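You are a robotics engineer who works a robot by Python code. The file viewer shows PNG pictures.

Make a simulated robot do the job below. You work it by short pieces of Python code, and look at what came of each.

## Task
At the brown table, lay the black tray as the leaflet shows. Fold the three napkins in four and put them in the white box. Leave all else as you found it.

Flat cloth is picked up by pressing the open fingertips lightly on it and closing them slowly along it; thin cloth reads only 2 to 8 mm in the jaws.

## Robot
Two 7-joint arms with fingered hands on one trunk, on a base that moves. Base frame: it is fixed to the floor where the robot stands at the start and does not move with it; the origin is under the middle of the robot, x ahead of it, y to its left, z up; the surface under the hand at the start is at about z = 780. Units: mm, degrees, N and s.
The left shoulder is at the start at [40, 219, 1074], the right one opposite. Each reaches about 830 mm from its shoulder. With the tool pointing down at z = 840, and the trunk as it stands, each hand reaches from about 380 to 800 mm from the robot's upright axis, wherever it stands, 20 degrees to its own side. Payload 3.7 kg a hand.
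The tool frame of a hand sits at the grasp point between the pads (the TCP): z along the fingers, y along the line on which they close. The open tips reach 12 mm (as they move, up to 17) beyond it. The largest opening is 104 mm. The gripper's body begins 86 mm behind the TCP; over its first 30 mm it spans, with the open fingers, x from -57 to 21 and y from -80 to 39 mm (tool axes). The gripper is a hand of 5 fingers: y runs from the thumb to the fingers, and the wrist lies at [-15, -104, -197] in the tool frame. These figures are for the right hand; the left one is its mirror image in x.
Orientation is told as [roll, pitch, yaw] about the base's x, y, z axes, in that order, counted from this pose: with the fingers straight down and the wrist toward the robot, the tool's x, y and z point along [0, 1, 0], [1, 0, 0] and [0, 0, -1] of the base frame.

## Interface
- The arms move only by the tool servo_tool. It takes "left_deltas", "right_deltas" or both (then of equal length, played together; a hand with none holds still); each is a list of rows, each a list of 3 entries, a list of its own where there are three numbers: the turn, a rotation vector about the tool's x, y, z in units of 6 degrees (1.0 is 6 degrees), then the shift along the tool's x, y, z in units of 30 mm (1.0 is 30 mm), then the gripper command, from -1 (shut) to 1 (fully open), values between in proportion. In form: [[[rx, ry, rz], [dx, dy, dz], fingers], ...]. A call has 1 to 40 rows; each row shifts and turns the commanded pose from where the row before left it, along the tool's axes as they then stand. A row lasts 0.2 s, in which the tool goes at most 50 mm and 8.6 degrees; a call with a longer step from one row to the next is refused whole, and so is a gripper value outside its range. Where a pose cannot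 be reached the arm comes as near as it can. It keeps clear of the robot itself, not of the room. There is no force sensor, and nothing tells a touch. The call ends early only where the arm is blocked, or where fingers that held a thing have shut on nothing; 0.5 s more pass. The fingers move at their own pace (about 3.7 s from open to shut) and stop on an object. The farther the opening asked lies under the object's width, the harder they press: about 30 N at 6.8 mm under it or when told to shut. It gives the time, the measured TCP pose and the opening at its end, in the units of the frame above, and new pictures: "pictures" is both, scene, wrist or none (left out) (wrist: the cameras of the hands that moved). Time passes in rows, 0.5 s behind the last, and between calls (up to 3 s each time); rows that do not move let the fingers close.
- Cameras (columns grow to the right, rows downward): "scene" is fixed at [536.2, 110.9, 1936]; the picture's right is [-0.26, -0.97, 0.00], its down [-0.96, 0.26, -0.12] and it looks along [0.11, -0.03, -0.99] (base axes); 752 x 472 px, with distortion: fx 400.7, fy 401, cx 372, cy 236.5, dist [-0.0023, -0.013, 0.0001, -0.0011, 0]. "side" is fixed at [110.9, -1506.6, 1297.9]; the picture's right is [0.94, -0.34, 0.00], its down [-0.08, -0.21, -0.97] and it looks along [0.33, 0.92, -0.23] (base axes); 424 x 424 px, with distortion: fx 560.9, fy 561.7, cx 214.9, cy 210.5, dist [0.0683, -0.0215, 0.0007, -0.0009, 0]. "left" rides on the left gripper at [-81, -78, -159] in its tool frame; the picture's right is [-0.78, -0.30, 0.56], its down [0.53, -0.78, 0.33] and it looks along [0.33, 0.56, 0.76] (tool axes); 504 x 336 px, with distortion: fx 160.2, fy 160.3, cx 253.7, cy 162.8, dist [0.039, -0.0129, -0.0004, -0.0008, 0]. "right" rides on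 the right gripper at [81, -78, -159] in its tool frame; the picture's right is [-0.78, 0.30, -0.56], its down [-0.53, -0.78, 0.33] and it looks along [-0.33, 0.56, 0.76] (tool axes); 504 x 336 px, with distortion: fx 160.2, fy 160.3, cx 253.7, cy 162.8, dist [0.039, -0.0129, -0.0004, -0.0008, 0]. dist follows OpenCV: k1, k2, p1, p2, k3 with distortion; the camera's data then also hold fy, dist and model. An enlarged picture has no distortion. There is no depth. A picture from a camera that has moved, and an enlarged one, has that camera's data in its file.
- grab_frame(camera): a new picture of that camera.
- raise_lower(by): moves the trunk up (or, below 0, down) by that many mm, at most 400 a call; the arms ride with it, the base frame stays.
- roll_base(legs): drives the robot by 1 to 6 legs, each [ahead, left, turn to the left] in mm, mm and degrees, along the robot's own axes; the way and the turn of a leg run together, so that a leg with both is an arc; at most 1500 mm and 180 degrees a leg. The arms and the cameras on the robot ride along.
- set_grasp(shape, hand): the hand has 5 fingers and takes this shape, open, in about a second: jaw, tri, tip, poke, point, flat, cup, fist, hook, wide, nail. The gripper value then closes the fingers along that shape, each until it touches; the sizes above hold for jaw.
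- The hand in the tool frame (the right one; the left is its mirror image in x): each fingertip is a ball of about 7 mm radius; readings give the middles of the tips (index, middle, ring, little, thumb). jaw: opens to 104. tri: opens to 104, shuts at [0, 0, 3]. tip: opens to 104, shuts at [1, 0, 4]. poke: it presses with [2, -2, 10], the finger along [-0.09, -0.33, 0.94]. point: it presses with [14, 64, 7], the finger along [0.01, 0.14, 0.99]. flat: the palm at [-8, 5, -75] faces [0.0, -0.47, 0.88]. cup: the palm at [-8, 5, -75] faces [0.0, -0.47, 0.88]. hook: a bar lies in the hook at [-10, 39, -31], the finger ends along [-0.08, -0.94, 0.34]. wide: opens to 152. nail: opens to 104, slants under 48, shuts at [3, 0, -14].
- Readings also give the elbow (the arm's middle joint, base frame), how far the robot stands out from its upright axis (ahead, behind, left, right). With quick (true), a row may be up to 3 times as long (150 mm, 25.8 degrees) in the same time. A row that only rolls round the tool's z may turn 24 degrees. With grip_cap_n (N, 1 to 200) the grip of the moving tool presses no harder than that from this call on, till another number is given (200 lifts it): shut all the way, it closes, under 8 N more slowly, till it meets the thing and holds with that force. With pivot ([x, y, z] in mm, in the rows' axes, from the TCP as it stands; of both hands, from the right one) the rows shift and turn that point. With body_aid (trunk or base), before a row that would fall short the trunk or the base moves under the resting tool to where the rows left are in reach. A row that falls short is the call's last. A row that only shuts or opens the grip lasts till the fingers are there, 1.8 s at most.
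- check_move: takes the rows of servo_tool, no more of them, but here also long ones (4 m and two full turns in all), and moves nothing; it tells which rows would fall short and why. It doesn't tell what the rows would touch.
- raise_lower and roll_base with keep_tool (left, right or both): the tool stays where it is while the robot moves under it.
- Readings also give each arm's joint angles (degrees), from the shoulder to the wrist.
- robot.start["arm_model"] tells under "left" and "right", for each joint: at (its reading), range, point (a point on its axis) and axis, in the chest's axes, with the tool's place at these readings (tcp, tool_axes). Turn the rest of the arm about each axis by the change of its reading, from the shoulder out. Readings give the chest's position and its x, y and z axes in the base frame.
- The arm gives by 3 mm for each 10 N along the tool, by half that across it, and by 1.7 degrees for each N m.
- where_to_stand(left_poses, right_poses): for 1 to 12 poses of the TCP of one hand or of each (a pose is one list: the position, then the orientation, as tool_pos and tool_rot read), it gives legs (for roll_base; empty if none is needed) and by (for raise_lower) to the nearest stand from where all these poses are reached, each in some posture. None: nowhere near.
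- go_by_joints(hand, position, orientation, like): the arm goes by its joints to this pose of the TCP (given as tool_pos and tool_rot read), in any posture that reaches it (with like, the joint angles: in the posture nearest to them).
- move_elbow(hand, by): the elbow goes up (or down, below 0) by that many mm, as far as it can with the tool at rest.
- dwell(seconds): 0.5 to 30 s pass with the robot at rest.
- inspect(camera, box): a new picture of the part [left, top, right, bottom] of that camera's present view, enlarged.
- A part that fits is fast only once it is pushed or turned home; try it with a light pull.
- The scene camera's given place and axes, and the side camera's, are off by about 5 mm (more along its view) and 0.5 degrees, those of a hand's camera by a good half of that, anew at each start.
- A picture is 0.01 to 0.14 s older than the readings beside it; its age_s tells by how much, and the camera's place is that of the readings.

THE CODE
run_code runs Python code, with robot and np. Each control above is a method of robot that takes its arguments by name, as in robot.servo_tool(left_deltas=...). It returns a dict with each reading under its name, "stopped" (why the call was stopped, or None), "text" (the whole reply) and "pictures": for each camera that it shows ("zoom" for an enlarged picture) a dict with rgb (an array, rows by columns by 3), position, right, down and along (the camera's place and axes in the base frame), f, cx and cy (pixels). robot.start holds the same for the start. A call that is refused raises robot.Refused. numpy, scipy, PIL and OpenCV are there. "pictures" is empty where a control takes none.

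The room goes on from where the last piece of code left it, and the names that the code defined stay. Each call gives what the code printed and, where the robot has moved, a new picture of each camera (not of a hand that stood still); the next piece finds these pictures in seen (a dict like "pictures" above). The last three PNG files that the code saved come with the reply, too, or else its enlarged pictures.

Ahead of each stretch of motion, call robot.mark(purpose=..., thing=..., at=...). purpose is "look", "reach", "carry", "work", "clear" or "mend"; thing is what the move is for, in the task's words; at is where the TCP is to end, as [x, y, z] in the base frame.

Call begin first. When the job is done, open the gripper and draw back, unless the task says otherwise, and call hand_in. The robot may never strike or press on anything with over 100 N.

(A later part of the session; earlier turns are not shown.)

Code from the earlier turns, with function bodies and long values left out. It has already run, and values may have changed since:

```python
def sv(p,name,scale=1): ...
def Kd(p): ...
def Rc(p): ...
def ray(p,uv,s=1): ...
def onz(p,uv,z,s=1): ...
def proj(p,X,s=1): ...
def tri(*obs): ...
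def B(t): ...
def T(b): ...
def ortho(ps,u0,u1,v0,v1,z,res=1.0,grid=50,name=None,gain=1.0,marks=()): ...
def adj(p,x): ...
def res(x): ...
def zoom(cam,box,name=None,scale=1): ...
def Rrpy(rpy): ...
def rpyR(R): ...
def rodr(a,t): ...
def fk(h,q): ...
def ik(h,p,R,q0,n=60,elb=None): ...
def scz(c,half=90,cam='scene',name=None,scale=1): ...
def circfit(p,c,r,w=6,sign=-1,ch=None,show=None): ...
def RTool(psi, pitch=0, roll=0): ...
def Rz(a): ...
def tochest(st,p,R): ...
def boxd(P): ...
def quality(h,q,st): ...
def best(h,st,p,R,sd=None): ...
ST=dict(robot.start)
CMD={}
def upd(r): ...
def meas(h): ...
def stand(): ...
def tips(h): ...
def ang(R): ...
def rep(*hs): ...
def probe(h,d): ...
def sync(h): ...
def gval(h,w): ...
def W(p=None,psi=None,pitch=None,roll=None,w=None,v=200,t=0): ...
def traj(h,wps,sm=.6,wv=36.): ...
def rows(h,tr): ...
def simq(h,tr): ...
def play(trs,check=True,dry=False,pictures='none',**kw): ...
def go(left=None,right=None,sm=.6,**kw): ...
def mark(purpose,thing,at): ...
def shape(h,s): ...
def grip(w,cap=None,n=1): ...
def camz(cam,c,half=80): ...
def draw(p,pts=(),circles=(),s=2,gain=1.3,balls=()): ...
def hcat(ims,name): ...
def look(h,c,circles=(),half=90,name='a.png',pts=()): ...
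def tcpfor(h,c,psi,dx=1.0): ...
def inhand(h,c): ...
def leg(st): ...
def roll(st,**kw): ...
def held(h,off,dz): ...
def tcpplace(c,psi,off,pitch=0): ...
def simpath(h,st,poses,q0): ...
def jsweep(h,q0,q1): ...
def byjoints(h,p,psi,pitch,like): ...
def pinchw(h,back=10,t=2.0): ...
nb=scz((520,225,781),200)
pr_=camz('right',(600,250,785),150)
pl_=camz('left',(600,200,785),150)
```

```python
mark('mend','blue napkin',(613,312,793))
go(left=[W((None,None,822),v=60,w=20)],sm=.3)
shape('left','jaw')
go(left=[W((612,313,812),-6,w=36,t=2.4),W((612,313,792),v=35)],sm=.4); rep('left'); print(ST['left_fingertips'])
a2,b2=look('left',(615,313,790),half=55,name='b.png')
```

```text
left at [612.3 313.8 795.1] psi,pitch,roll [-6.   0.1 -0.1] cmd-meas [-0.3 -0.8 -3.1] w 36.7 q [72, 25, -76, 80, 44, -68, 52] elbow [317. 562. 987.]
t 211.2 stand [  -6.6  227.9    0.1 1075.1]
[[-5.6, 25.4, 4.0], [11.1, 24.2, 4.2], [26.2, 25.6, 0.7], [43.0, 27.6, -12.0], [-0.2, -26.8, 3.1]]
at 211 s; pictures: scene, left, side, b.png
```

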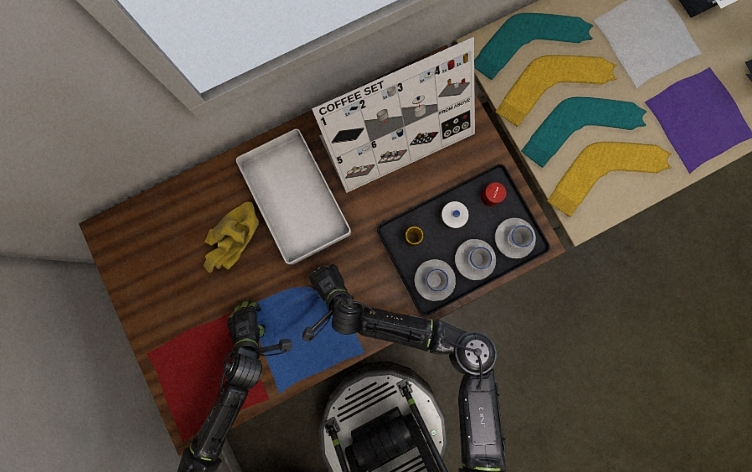

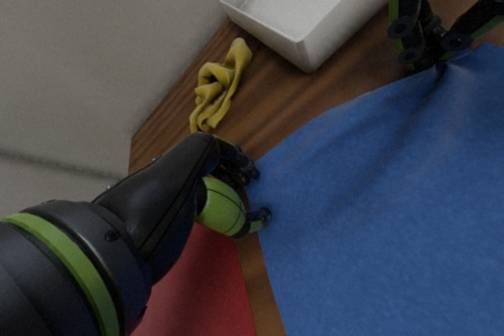

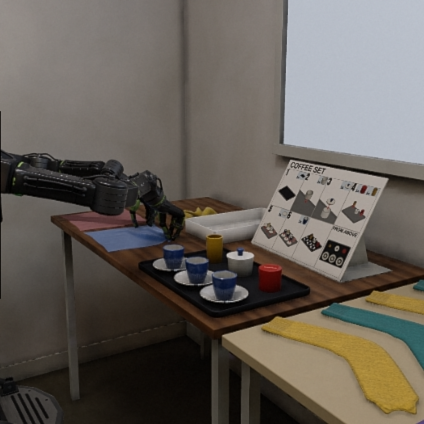

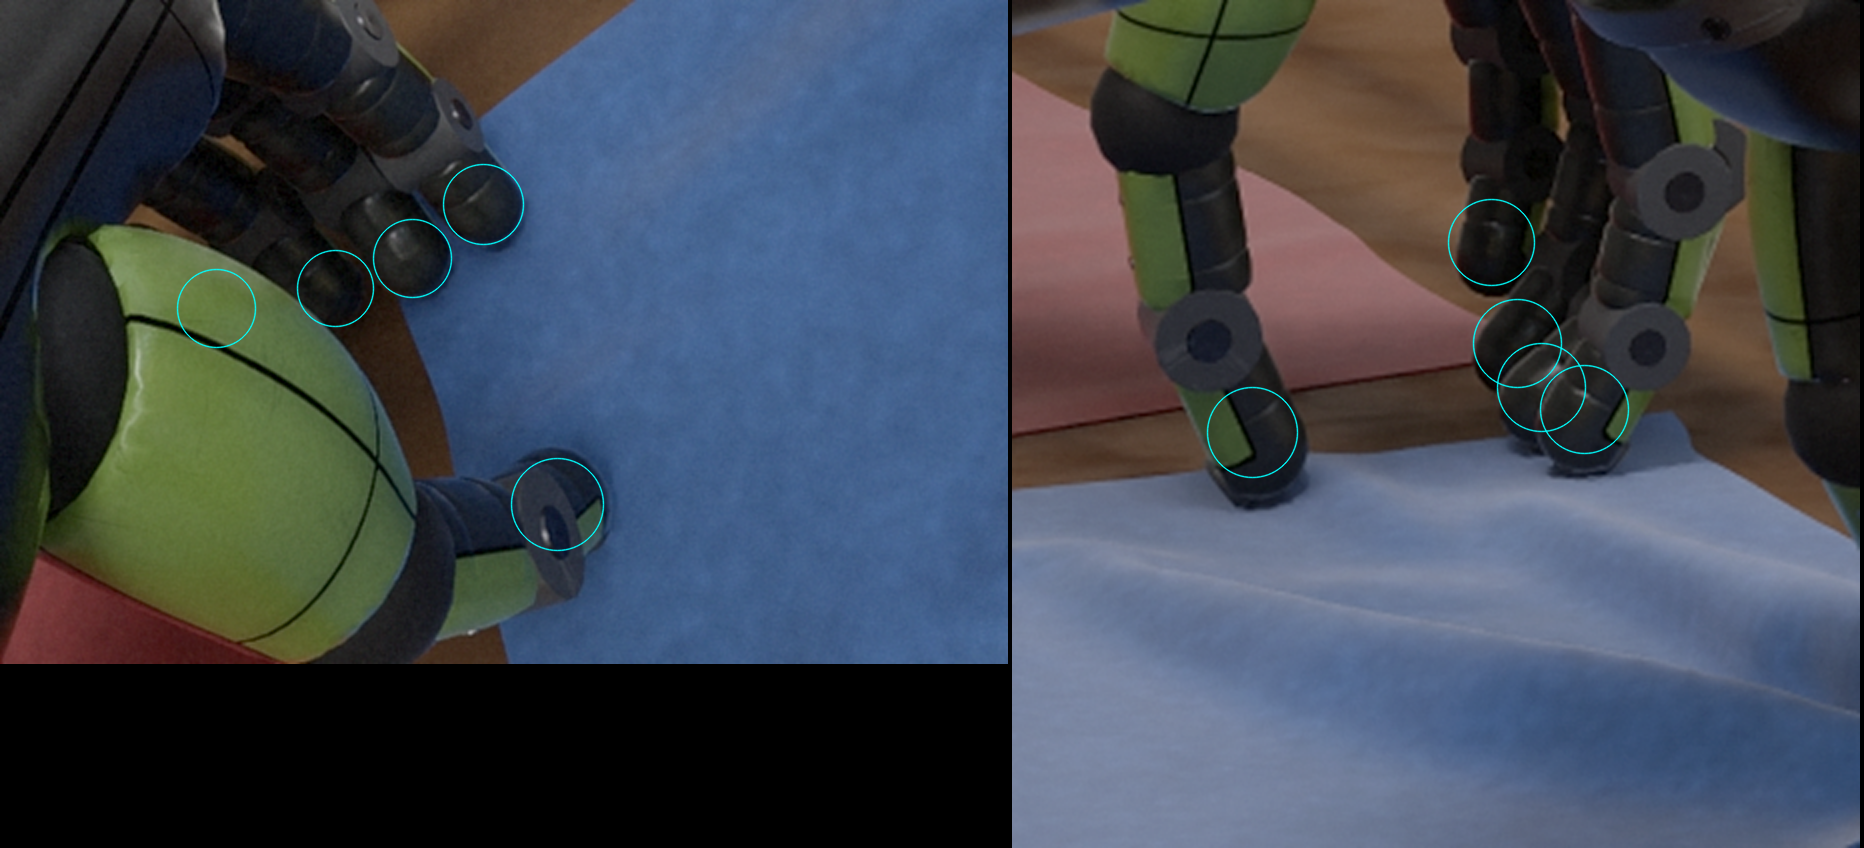

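```python
def pinchw(h,back=10,t=1.8):
    p,R=CMD[h]; y=R[:,1].copy(); y[2]=0
    return [W(p-back*y,w=0,t=t)]
go(left=pinchw('left',4),sm=.2,grip_cap_n=16); rep(); print(ST['left_fingertips'],ST['right_fingertips'])
a2,b2=look('left',(610,313,790),half=55,name='b.png')
pr_=camz('right',(610,313,790),70); sv(draw(pr_,s=2),'a.png')
```

```text
left at [608.9 313.9 794.7] psi,pitch,roll [-6.  -0.1 -0.2] cmd-meas [-0.9 -0.5 -2.7] w 6.2 q [71, 26, -76, 81, 44, -68, 53] elbow [315. 564. 986.]
right at [611.  105.1 787.3] psi,pitch,roll [8.1 0.1 0. ] cmd-meas [ 0.6 -0.4 -1.8] w 0.0 q [75, 31, -83, 82, 50, -61, 50] elbow [ 307. -138. 1004.]
t 214.1 stand [  -6.6  227.9    0.1 1075.1]
[[-6.6, 10.1, 3.8], [11.3, 7.1, 2.2], [26.9, 4.4, 0.0], [42.6, 6.9, -12.0], [-1.2, -2.7, -0.2]] [[13.1, 2.8, 2.6], [-9.5, 4.6, 2.7], [-25.0, -4.4, -64.8], [-36.8, -4.7, -70.4], [1.2, -0.9, 0.1]]
at 214 s; pictures: scene, left, side, b.png, a.png
```

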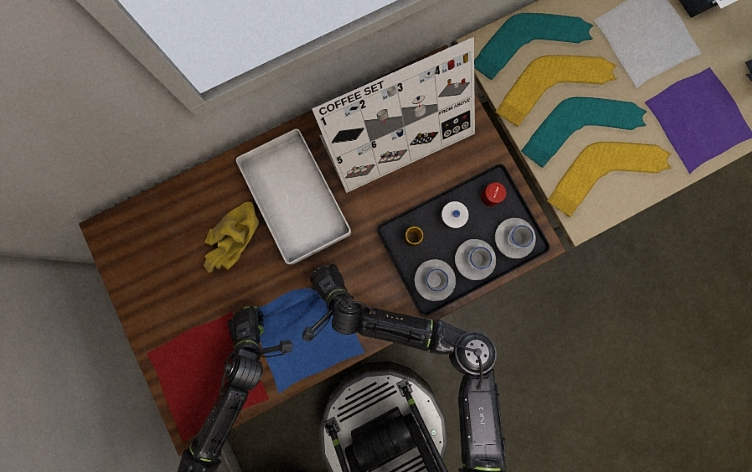

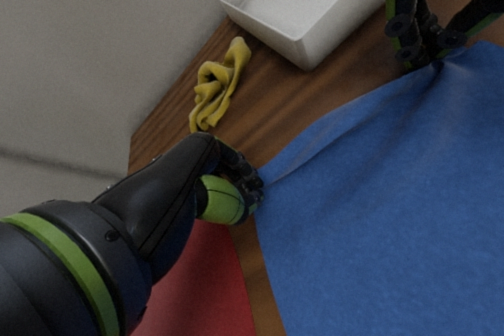

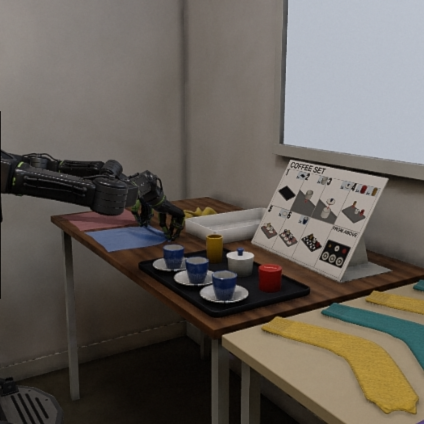

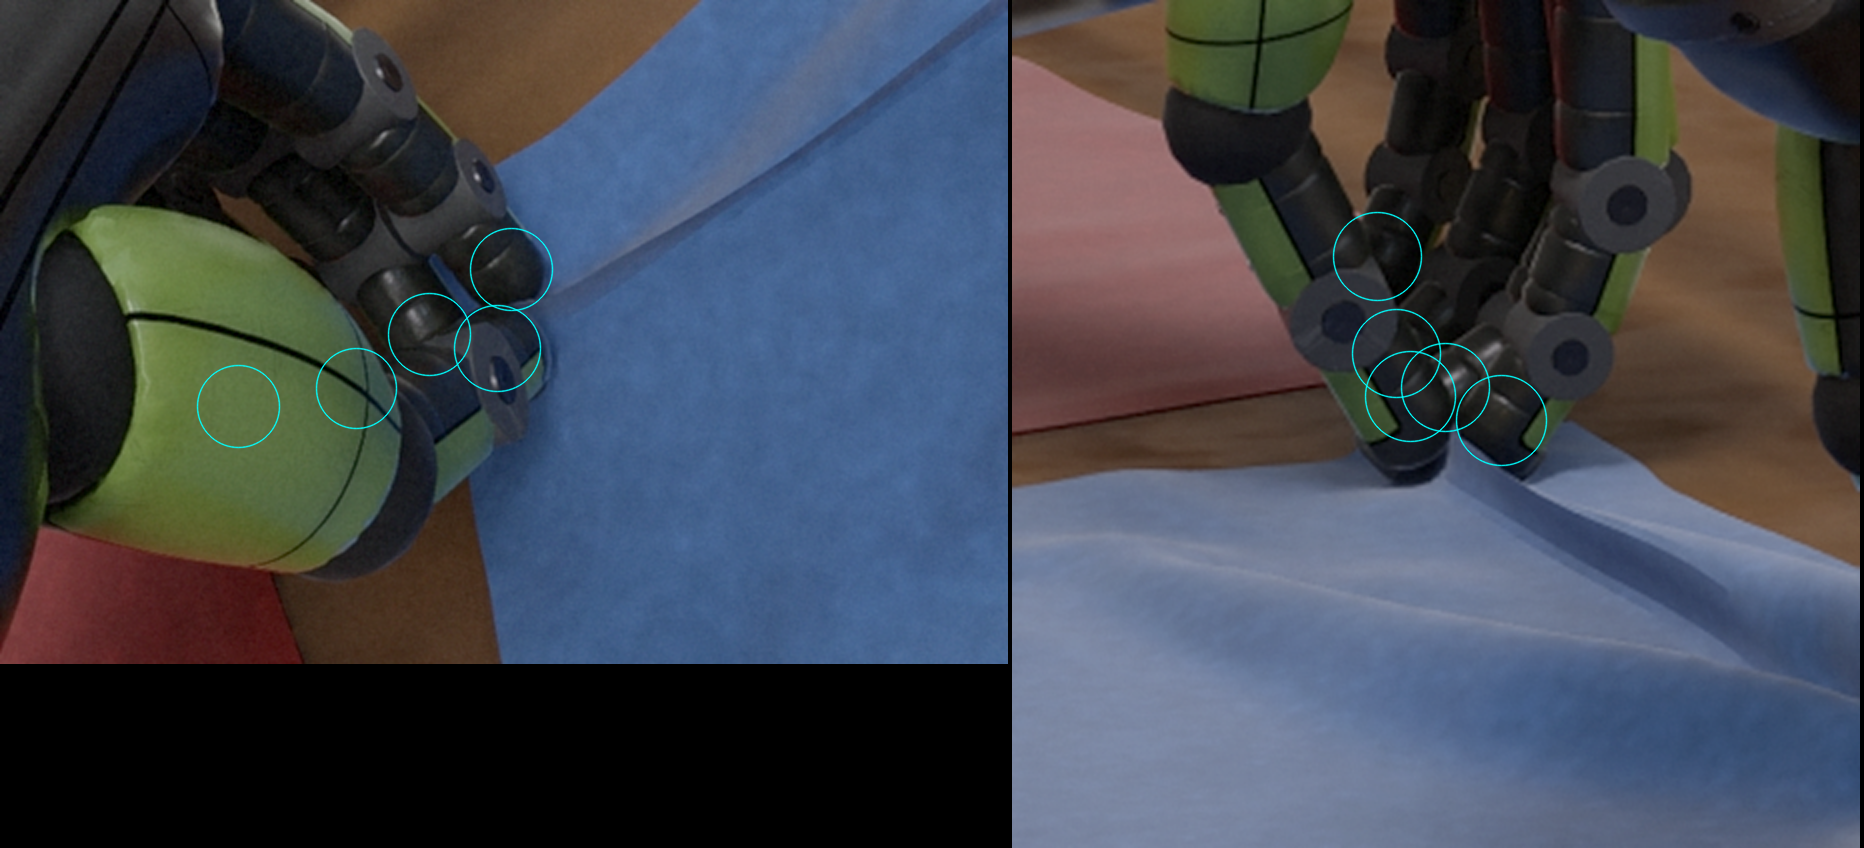

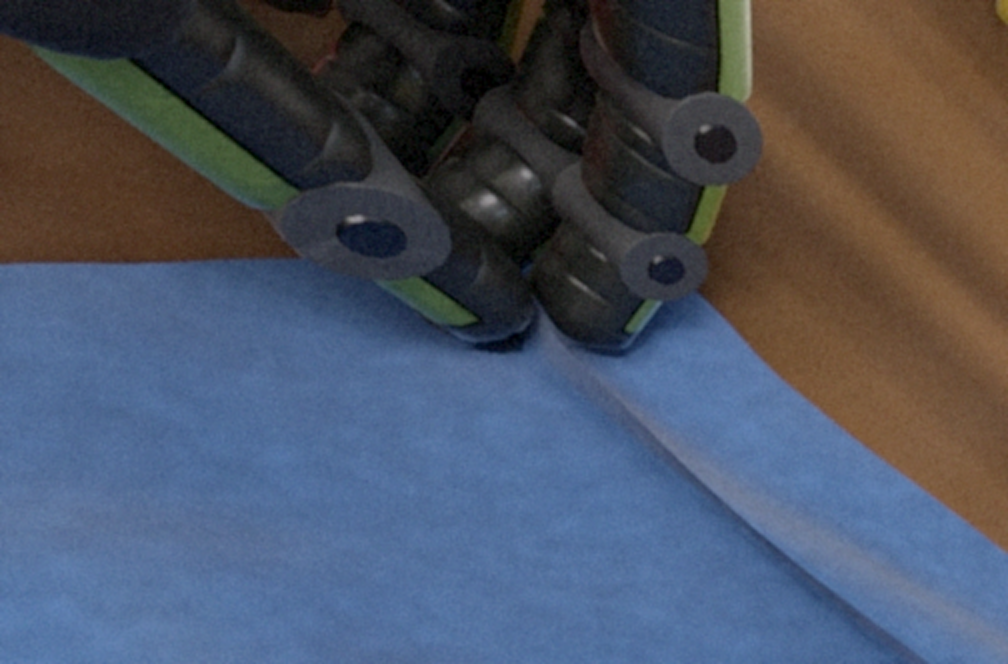

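```python
mark('work','blue napkin',(430,106,797))
go(left=[W((603,None,820),v=40)],right=[W((605,None,813),v=40)],sm=.4); rep(); print(ST['left_fingertips'],ST['right_fingertips'])
a2,b2=look('left',(605,313,800),half=65,name='b.png')
a,b=look('right',(605,106,800),half=65,name='a.png')
```

```text
left at [603.2 314.1 820.7] psi,pitch,roll [-6.  -0.2 -0.1] cmd-meas [-0.2 -0.7 -0.7] w 3.0 q [74, 27, -76, 84, 46, -71, 53] elbow [ 316.  570. 1001.]
right at [604.5 104.9 812.9] psi,pitch,roll [8.1 0.1 0. ] cmd-meas [ 0.5 -0.3  0.1] w 0.0 q [77, 32, -82, 85, 51, -64, 51] elbow [ 306. -144. 1016.]
t 215.7 stand [  -6.6  227.8    0.1 1077.1]
[[-7.3, 8.3, 3.4], [11.4, 6.0, 1.8], [27.2, 4.1, -0.3], [43.5, 4.6, -12.0], [0.0, -1.6, -0.1]] [[13.1, 2.8, 2.6], [-9.5, 4.6, 2.7], [-25.0, -4.4, -64.8], [-36.8, -4.7, -70.4], [1.2, -0.9, 0.1]]
at 217 s; pictures: scene, right, left, side, b.png, a.png
```

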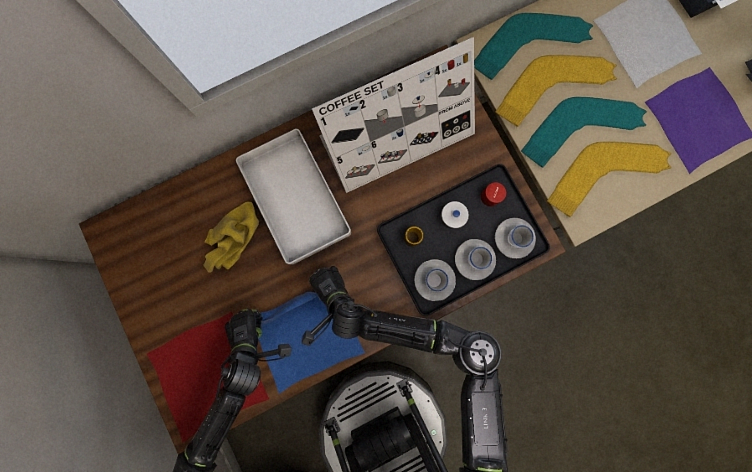

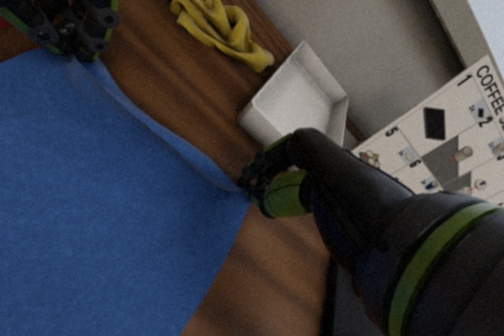

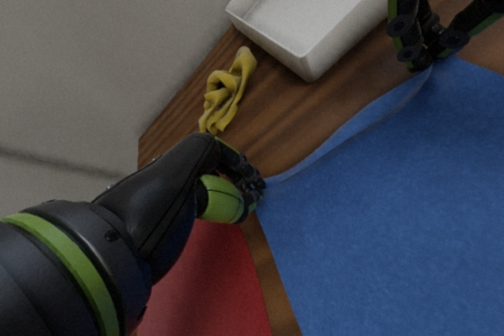

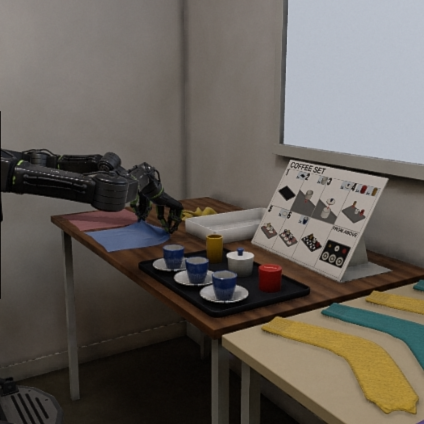

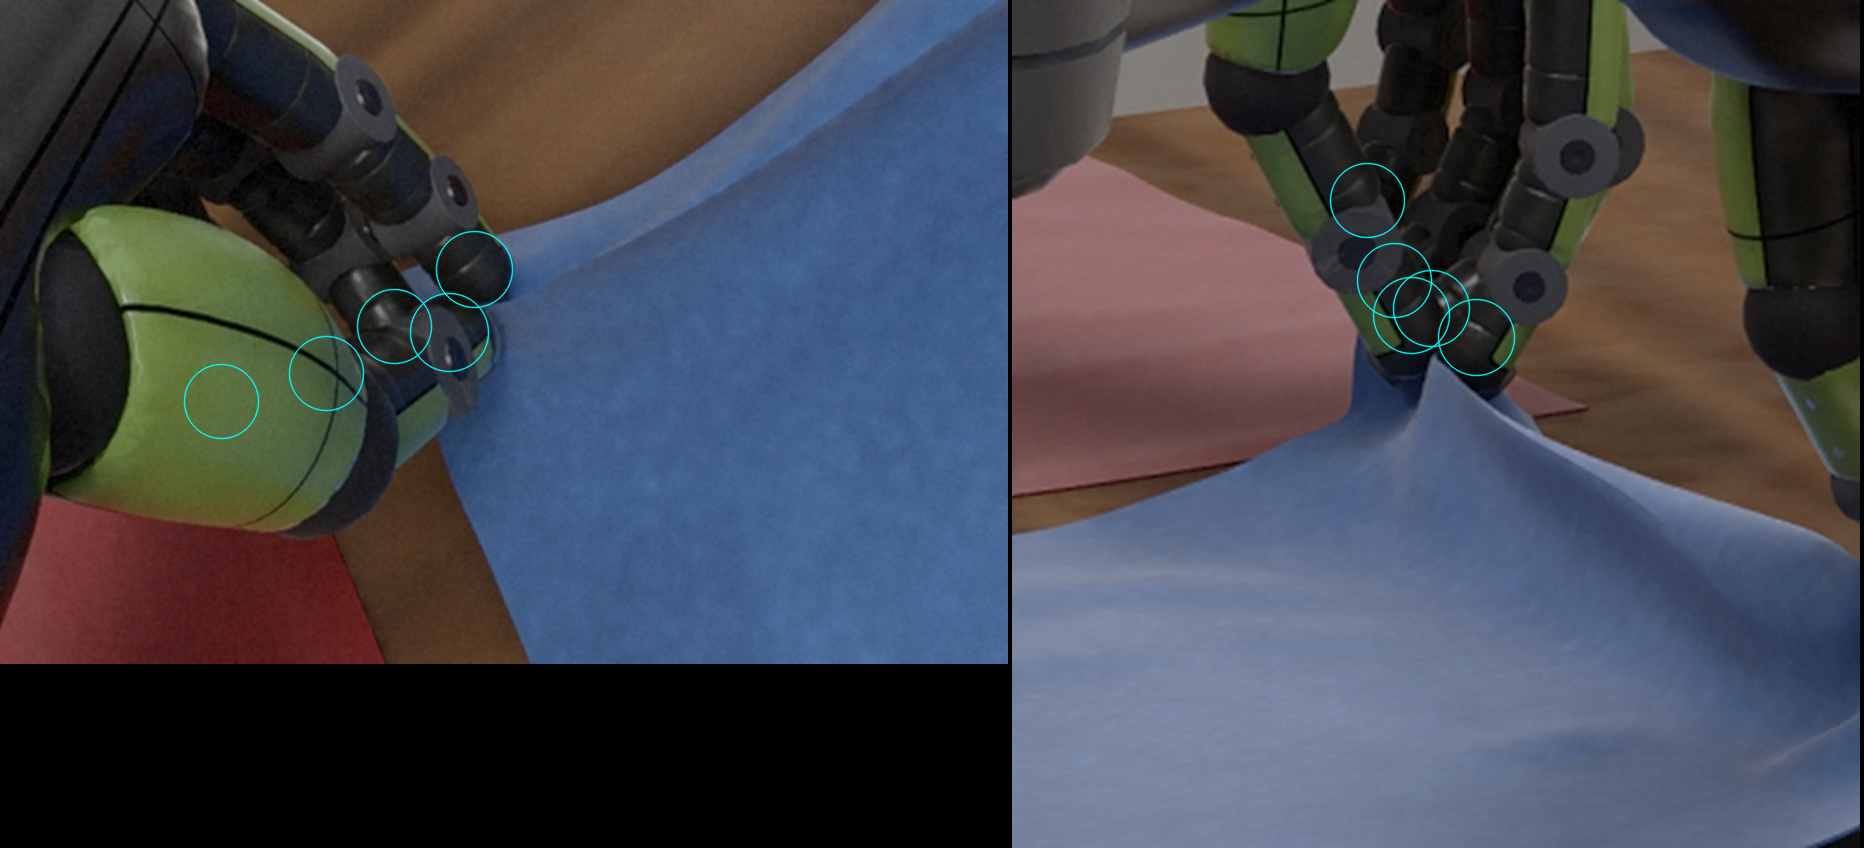

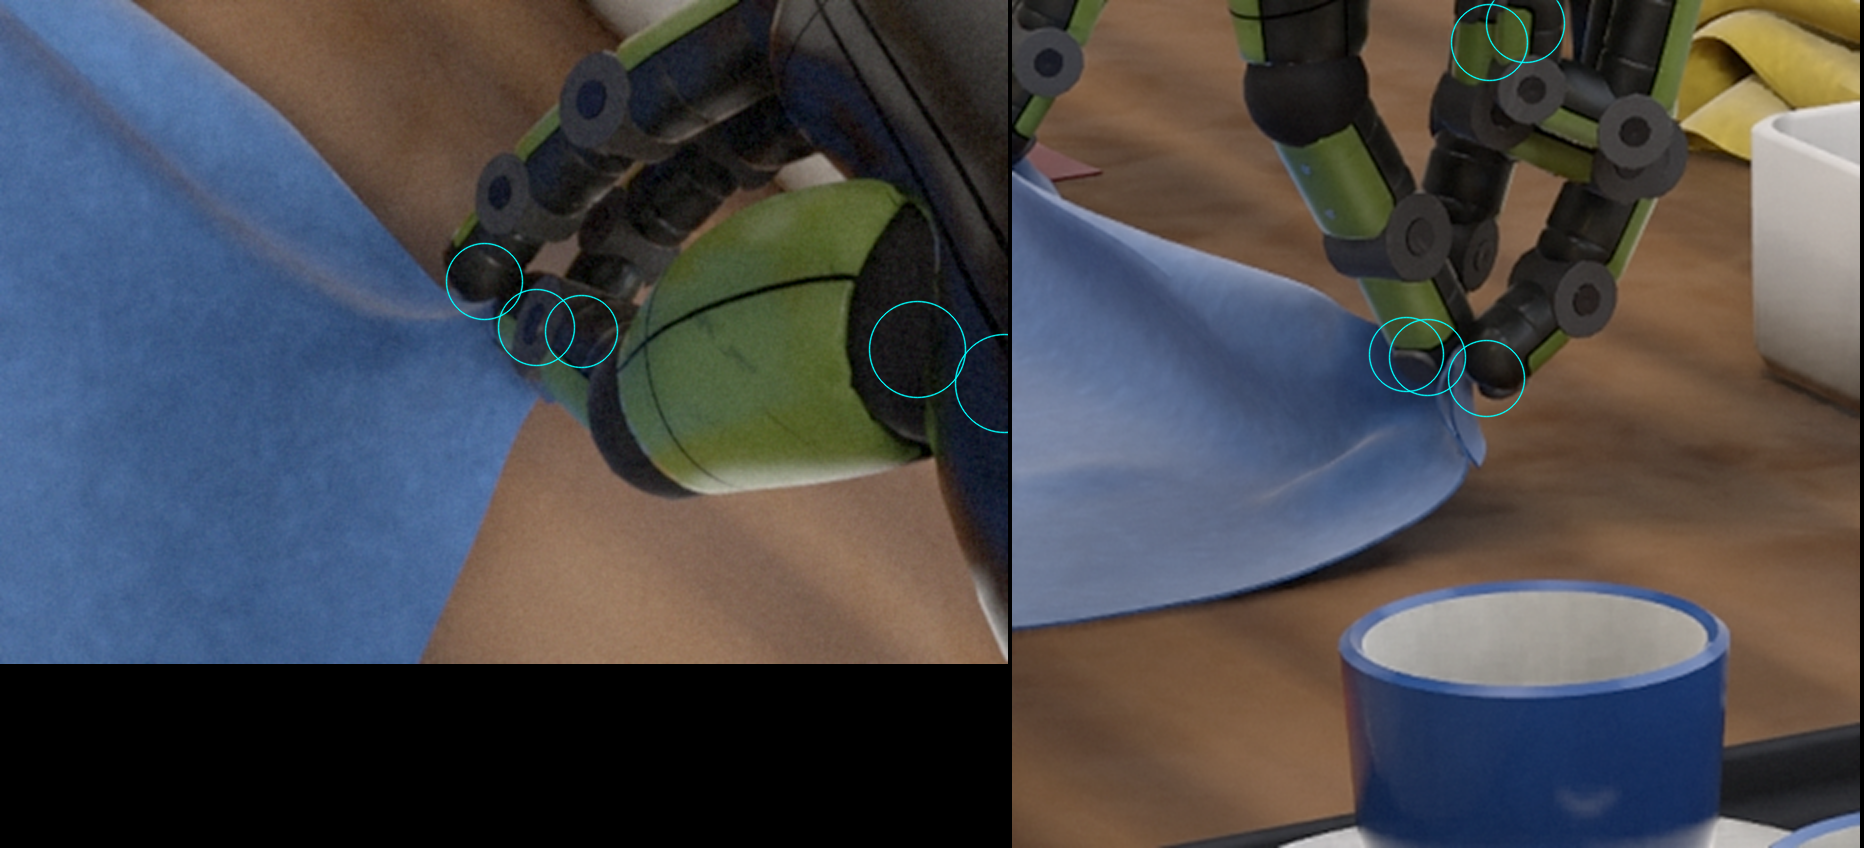

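```python
ZO={'left':3.0,'right':-4.0}   # told minus real height
def foldw(h,end,hapex=70,hend=14,pitch=22,psi=None,v=110,n=6):
    p0,R=CMD[h]; a0=ang(R); h0=p0[2]-ZO[h]-787; end=np.array(end,float); out=[]
    for s in np.linspace(0,1,n+1)[1:]:
        f=(1-np.cos(np.pi*(0.15+0.85*s)))/2; f0=(1-np.cos(np.pi*.15))/2; f=(f-f0)/(1-f0); f=.5*f+.5*s
        hh=h0+(hend-h0)*f+(hapex-(h0+hend)/2)*np.sin(np.pi*f)**.8 if s<1 else hend
        xy=p0[:2]+(end-p0[:2])*f
        out.append(W((xy[0],xy[1],787+ZO[h]+hh),a0[0]+((psi if psi is not None else a0[0])-a0[0])*f,a0[1]+(pitch-a0[1])*f,t=np.linalg.norm(end-p0[:2])*1.35/v/n,v=1e3))
    return out
wl=foldw('left',(444,337),66);wr=foldw('right',(428,114),70)
for w in wl: print(np.array(w['p']),w['t'])
for w in wr: w['t']=wl[0]['t']
go(left=wl,right=wr,sm=.4,dry=True); go(left=wl,right=wr,sm=.4); rep()
nb=scz((470,225,781),200); _=ortho(nb,340,640,50,400,784,.4,grid=20,name='a.png',gain=1.3)
hcat([draw(camz('left',(470,280,790),130)),draw(camz('right',(470,170,790),130))],'b.png')
sv(draw(scz((470,200,800),130,'side'),s=3),'c.png')
```

```text
[577.9 317.1 841.8] 0.3287848223154773
[547.8 321.6 854.4] 0.3287848223154773
[516.  326.3 854.9] 0.3287848223154773
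[486.1 330.8 842.8] 0.3287848223154773
[461.3 334.4 824.1] 0.3287848223154773
[444. 337. 804.] 0.3287848223154773
left 12 rows; sim (array([ 57.,  46., -85., 132.,   2., -81.,  83.]), array([ 12.3, 140.8, 953.2]), np.float64(0.1))
right 12 rows; sim (array([ 60.,  48., -91., 134.,   0., -79.,  86.]), array([  9.8, 154.2, 963. ]), np.float64(0.1))
every row is in reach
left 
left at [442.4 334.4 805.8] psi,pitch,roll [-5.8 22.1 -0.6] cmd-meas [ 1.6  2.6 -1.8] w 0.8 q [57, 46, -85, 133, 2, -82, 84] elbow [234. 659. 951.]
right at [427.  117.5 799.2] psi,pitch,roll [ 7.9 22.1  0.6] cmd-meas [ 1.  -3.5 -2.2] w 0.0 q [60, 48, -91, 135, 1, -80, 87] elbow [ 230. -214.  963.]
t 223.7 stand [  -6.6  227.9    0.1 1075.9]
at 226 s; pictures: scene, right, left, side, a.png, c.png
```

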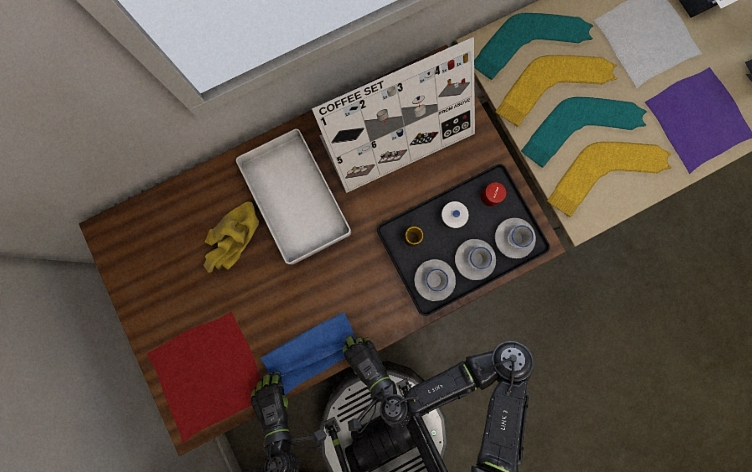

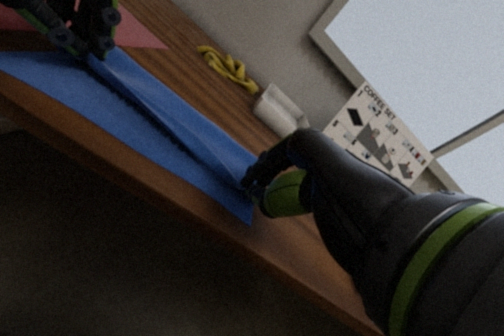

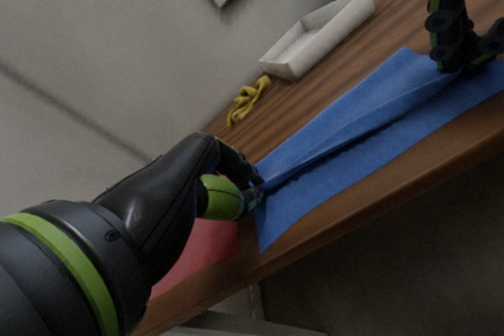

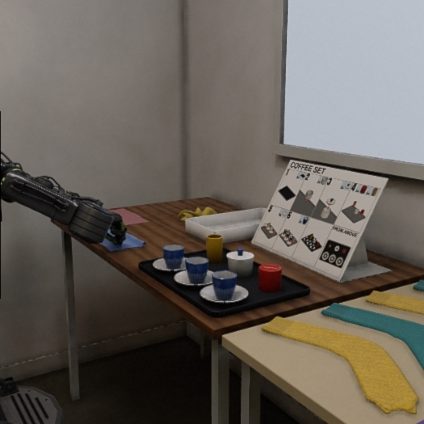

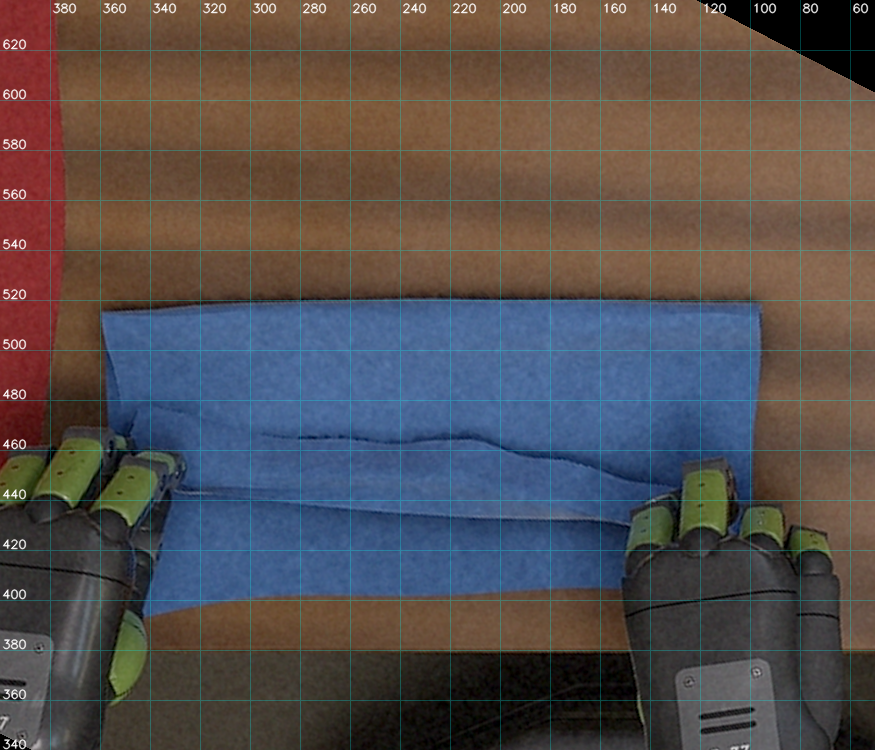

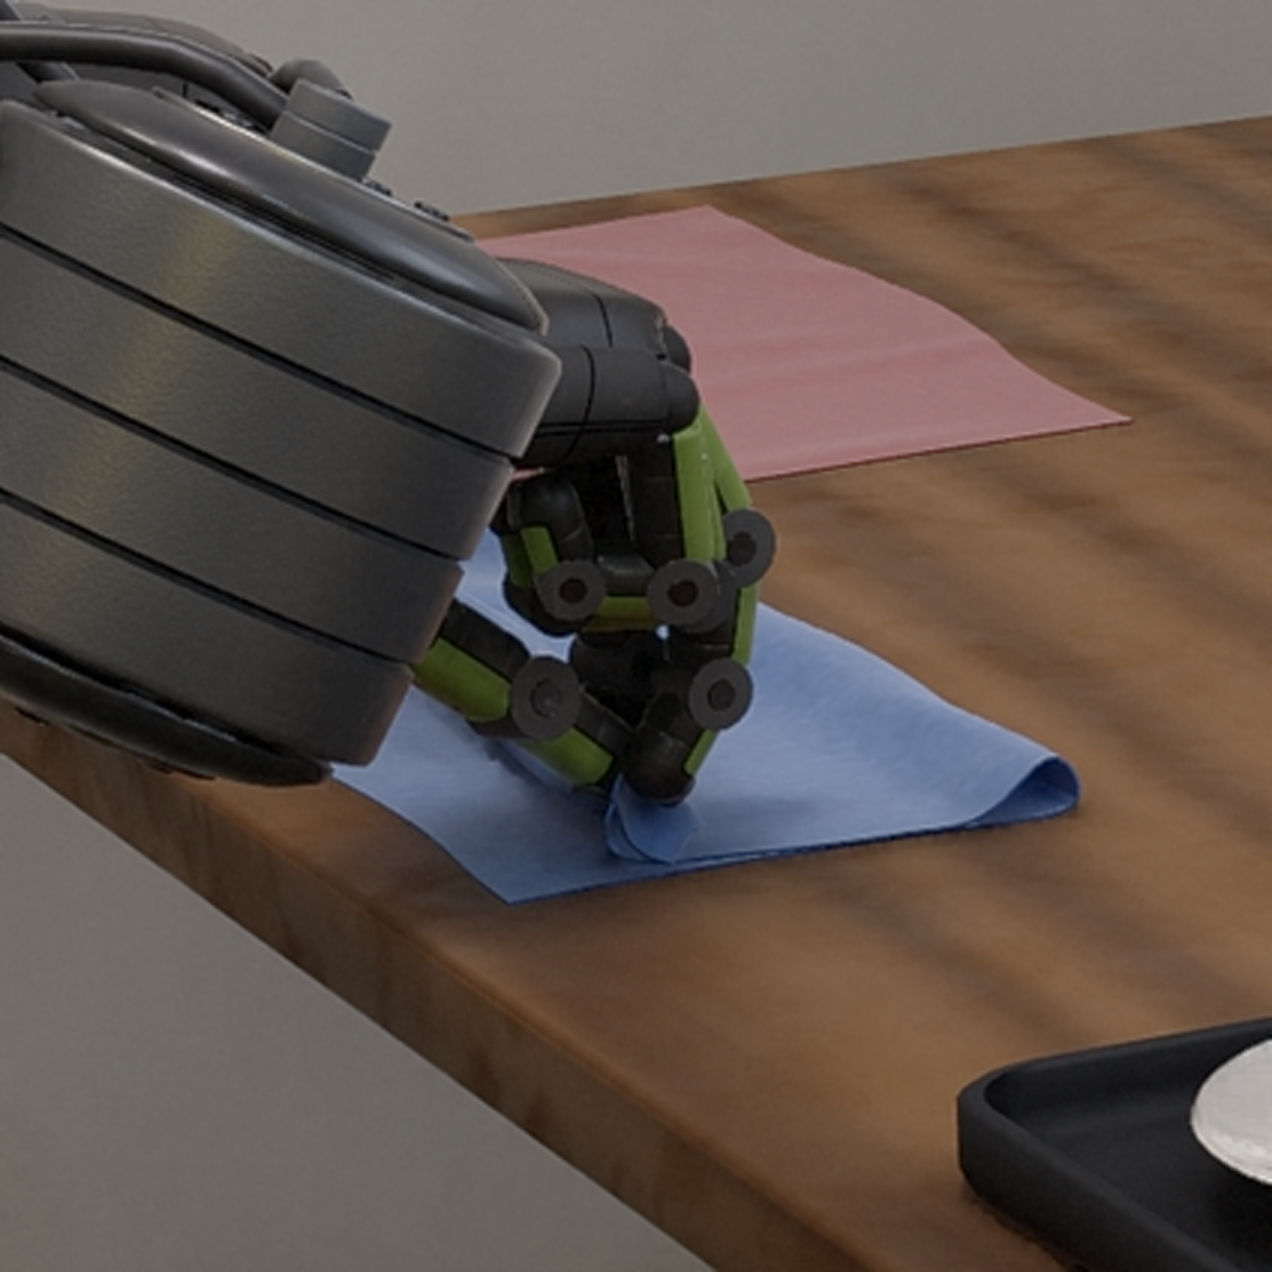

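```python
mark('clear','blue napkin',(385,118,850))
def relw(h,dv):
    p,R=CMD[h]; y=R[:,1].copy(); y[2]=0; y/=np.linalg.norm(y); p=p+[0,dv,0]
    return [W(p+[2,0,1],t=.3),W(p+[2,0,5],w=24,t=1.0),W(p-38*y+[0,0,20],v=60),W(p-45*y+[0,0,60],pitch=10,v=90)]
go(left=relw('left',-4),right=relw('right',5),sm=.3,dry=True)
go(left=relw('left',-4),right=relw('right',5),sm=.3); rep()
nb=scz((470,225,781),200); _=ortho(nb,340,640,50,400,784,.4,grid=20,name='a.png',gain=1.3)
sv(draw(scz((470,200,800),130,'side'),s=3),'c.png')
```

```text
left 14 rows; sim (array([ 67.,  45., -75., 140.,  31., -94.,  79.]), array([  3.1, 144.1, 951.9]), np.float64(0.2))
right 14 rows; sim (array([ 81.,  47., -91., 141.,  34., -87.,  87.]), array([  3. , 135.2, 961.8]), np.float64(12.2))
every row is in reach
left 
left at [399.4 338.2 865.2] psi,pitch,roll [-6.2 10.1 -0.2] cmd-meas [-0.2 -0.5 -1.2] w 23.5 q [67, 45, -75, 141, 31, -95, 79] elbow [255. 657. 989.]
right at [383.6 112.6 856.2] psi,pitch,roll [ 7.9 10.1 -0.1] cmd-meas [-0.1  0.1  0.8] w 22.1 q [70, 47, -81, 143, 30, -92, 82] elbow [ 250. -212. 1001.]
t 230.8 stand [  -6.6  227.9    0.1 1077.1]
at 231 s; pictures: scene, right, left, side, a.png, c.png
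```

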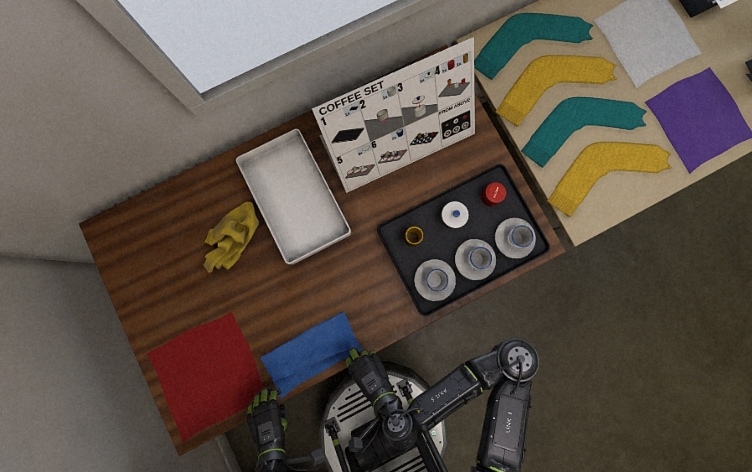

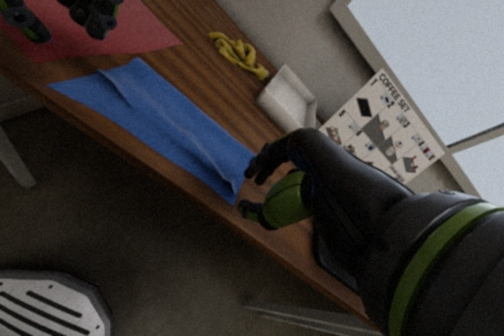

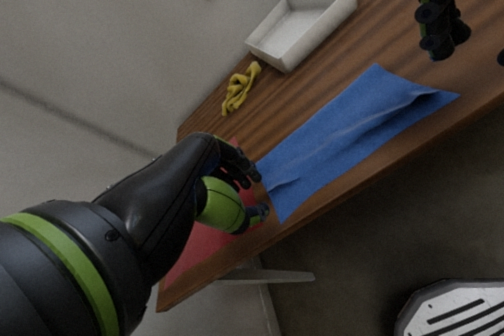

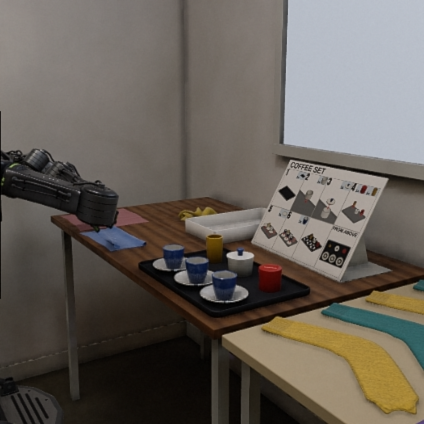

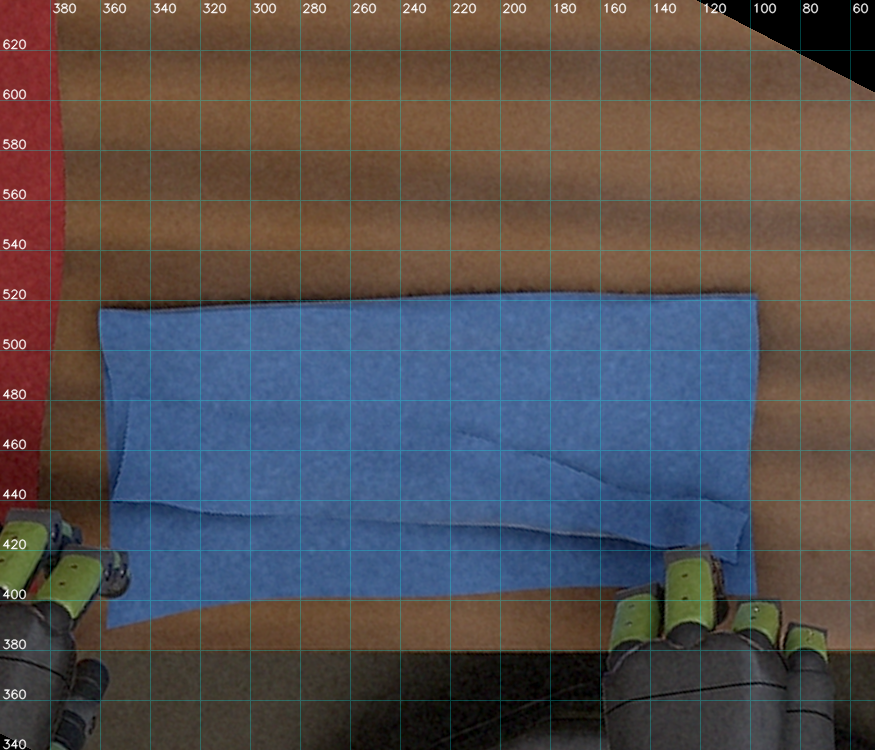

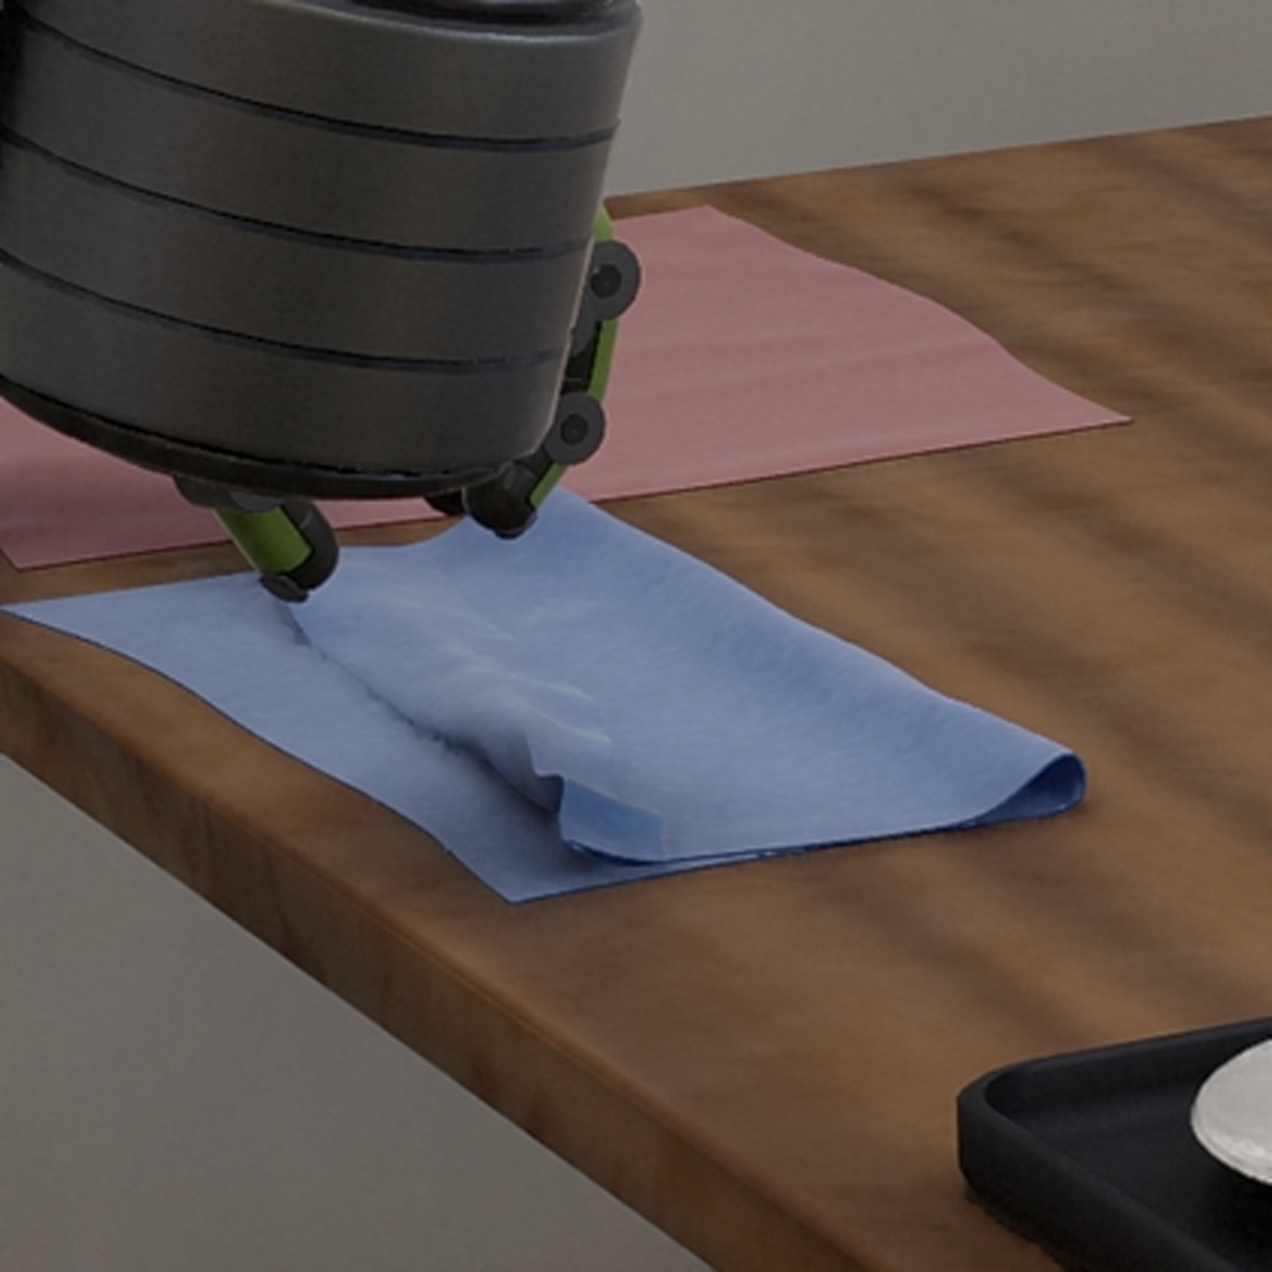

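```python
sv(draw(camz('left',(450,330,785),70),s=3),'a.png')
sv(draw(camz('right',(435,130,785),70),s=3),'b.png')
sv(draw(scz((440,170,790),60,'side'),s=3),'c.png')
```

```text
at 231 s; pictures: a.png, b.png, c.png
```

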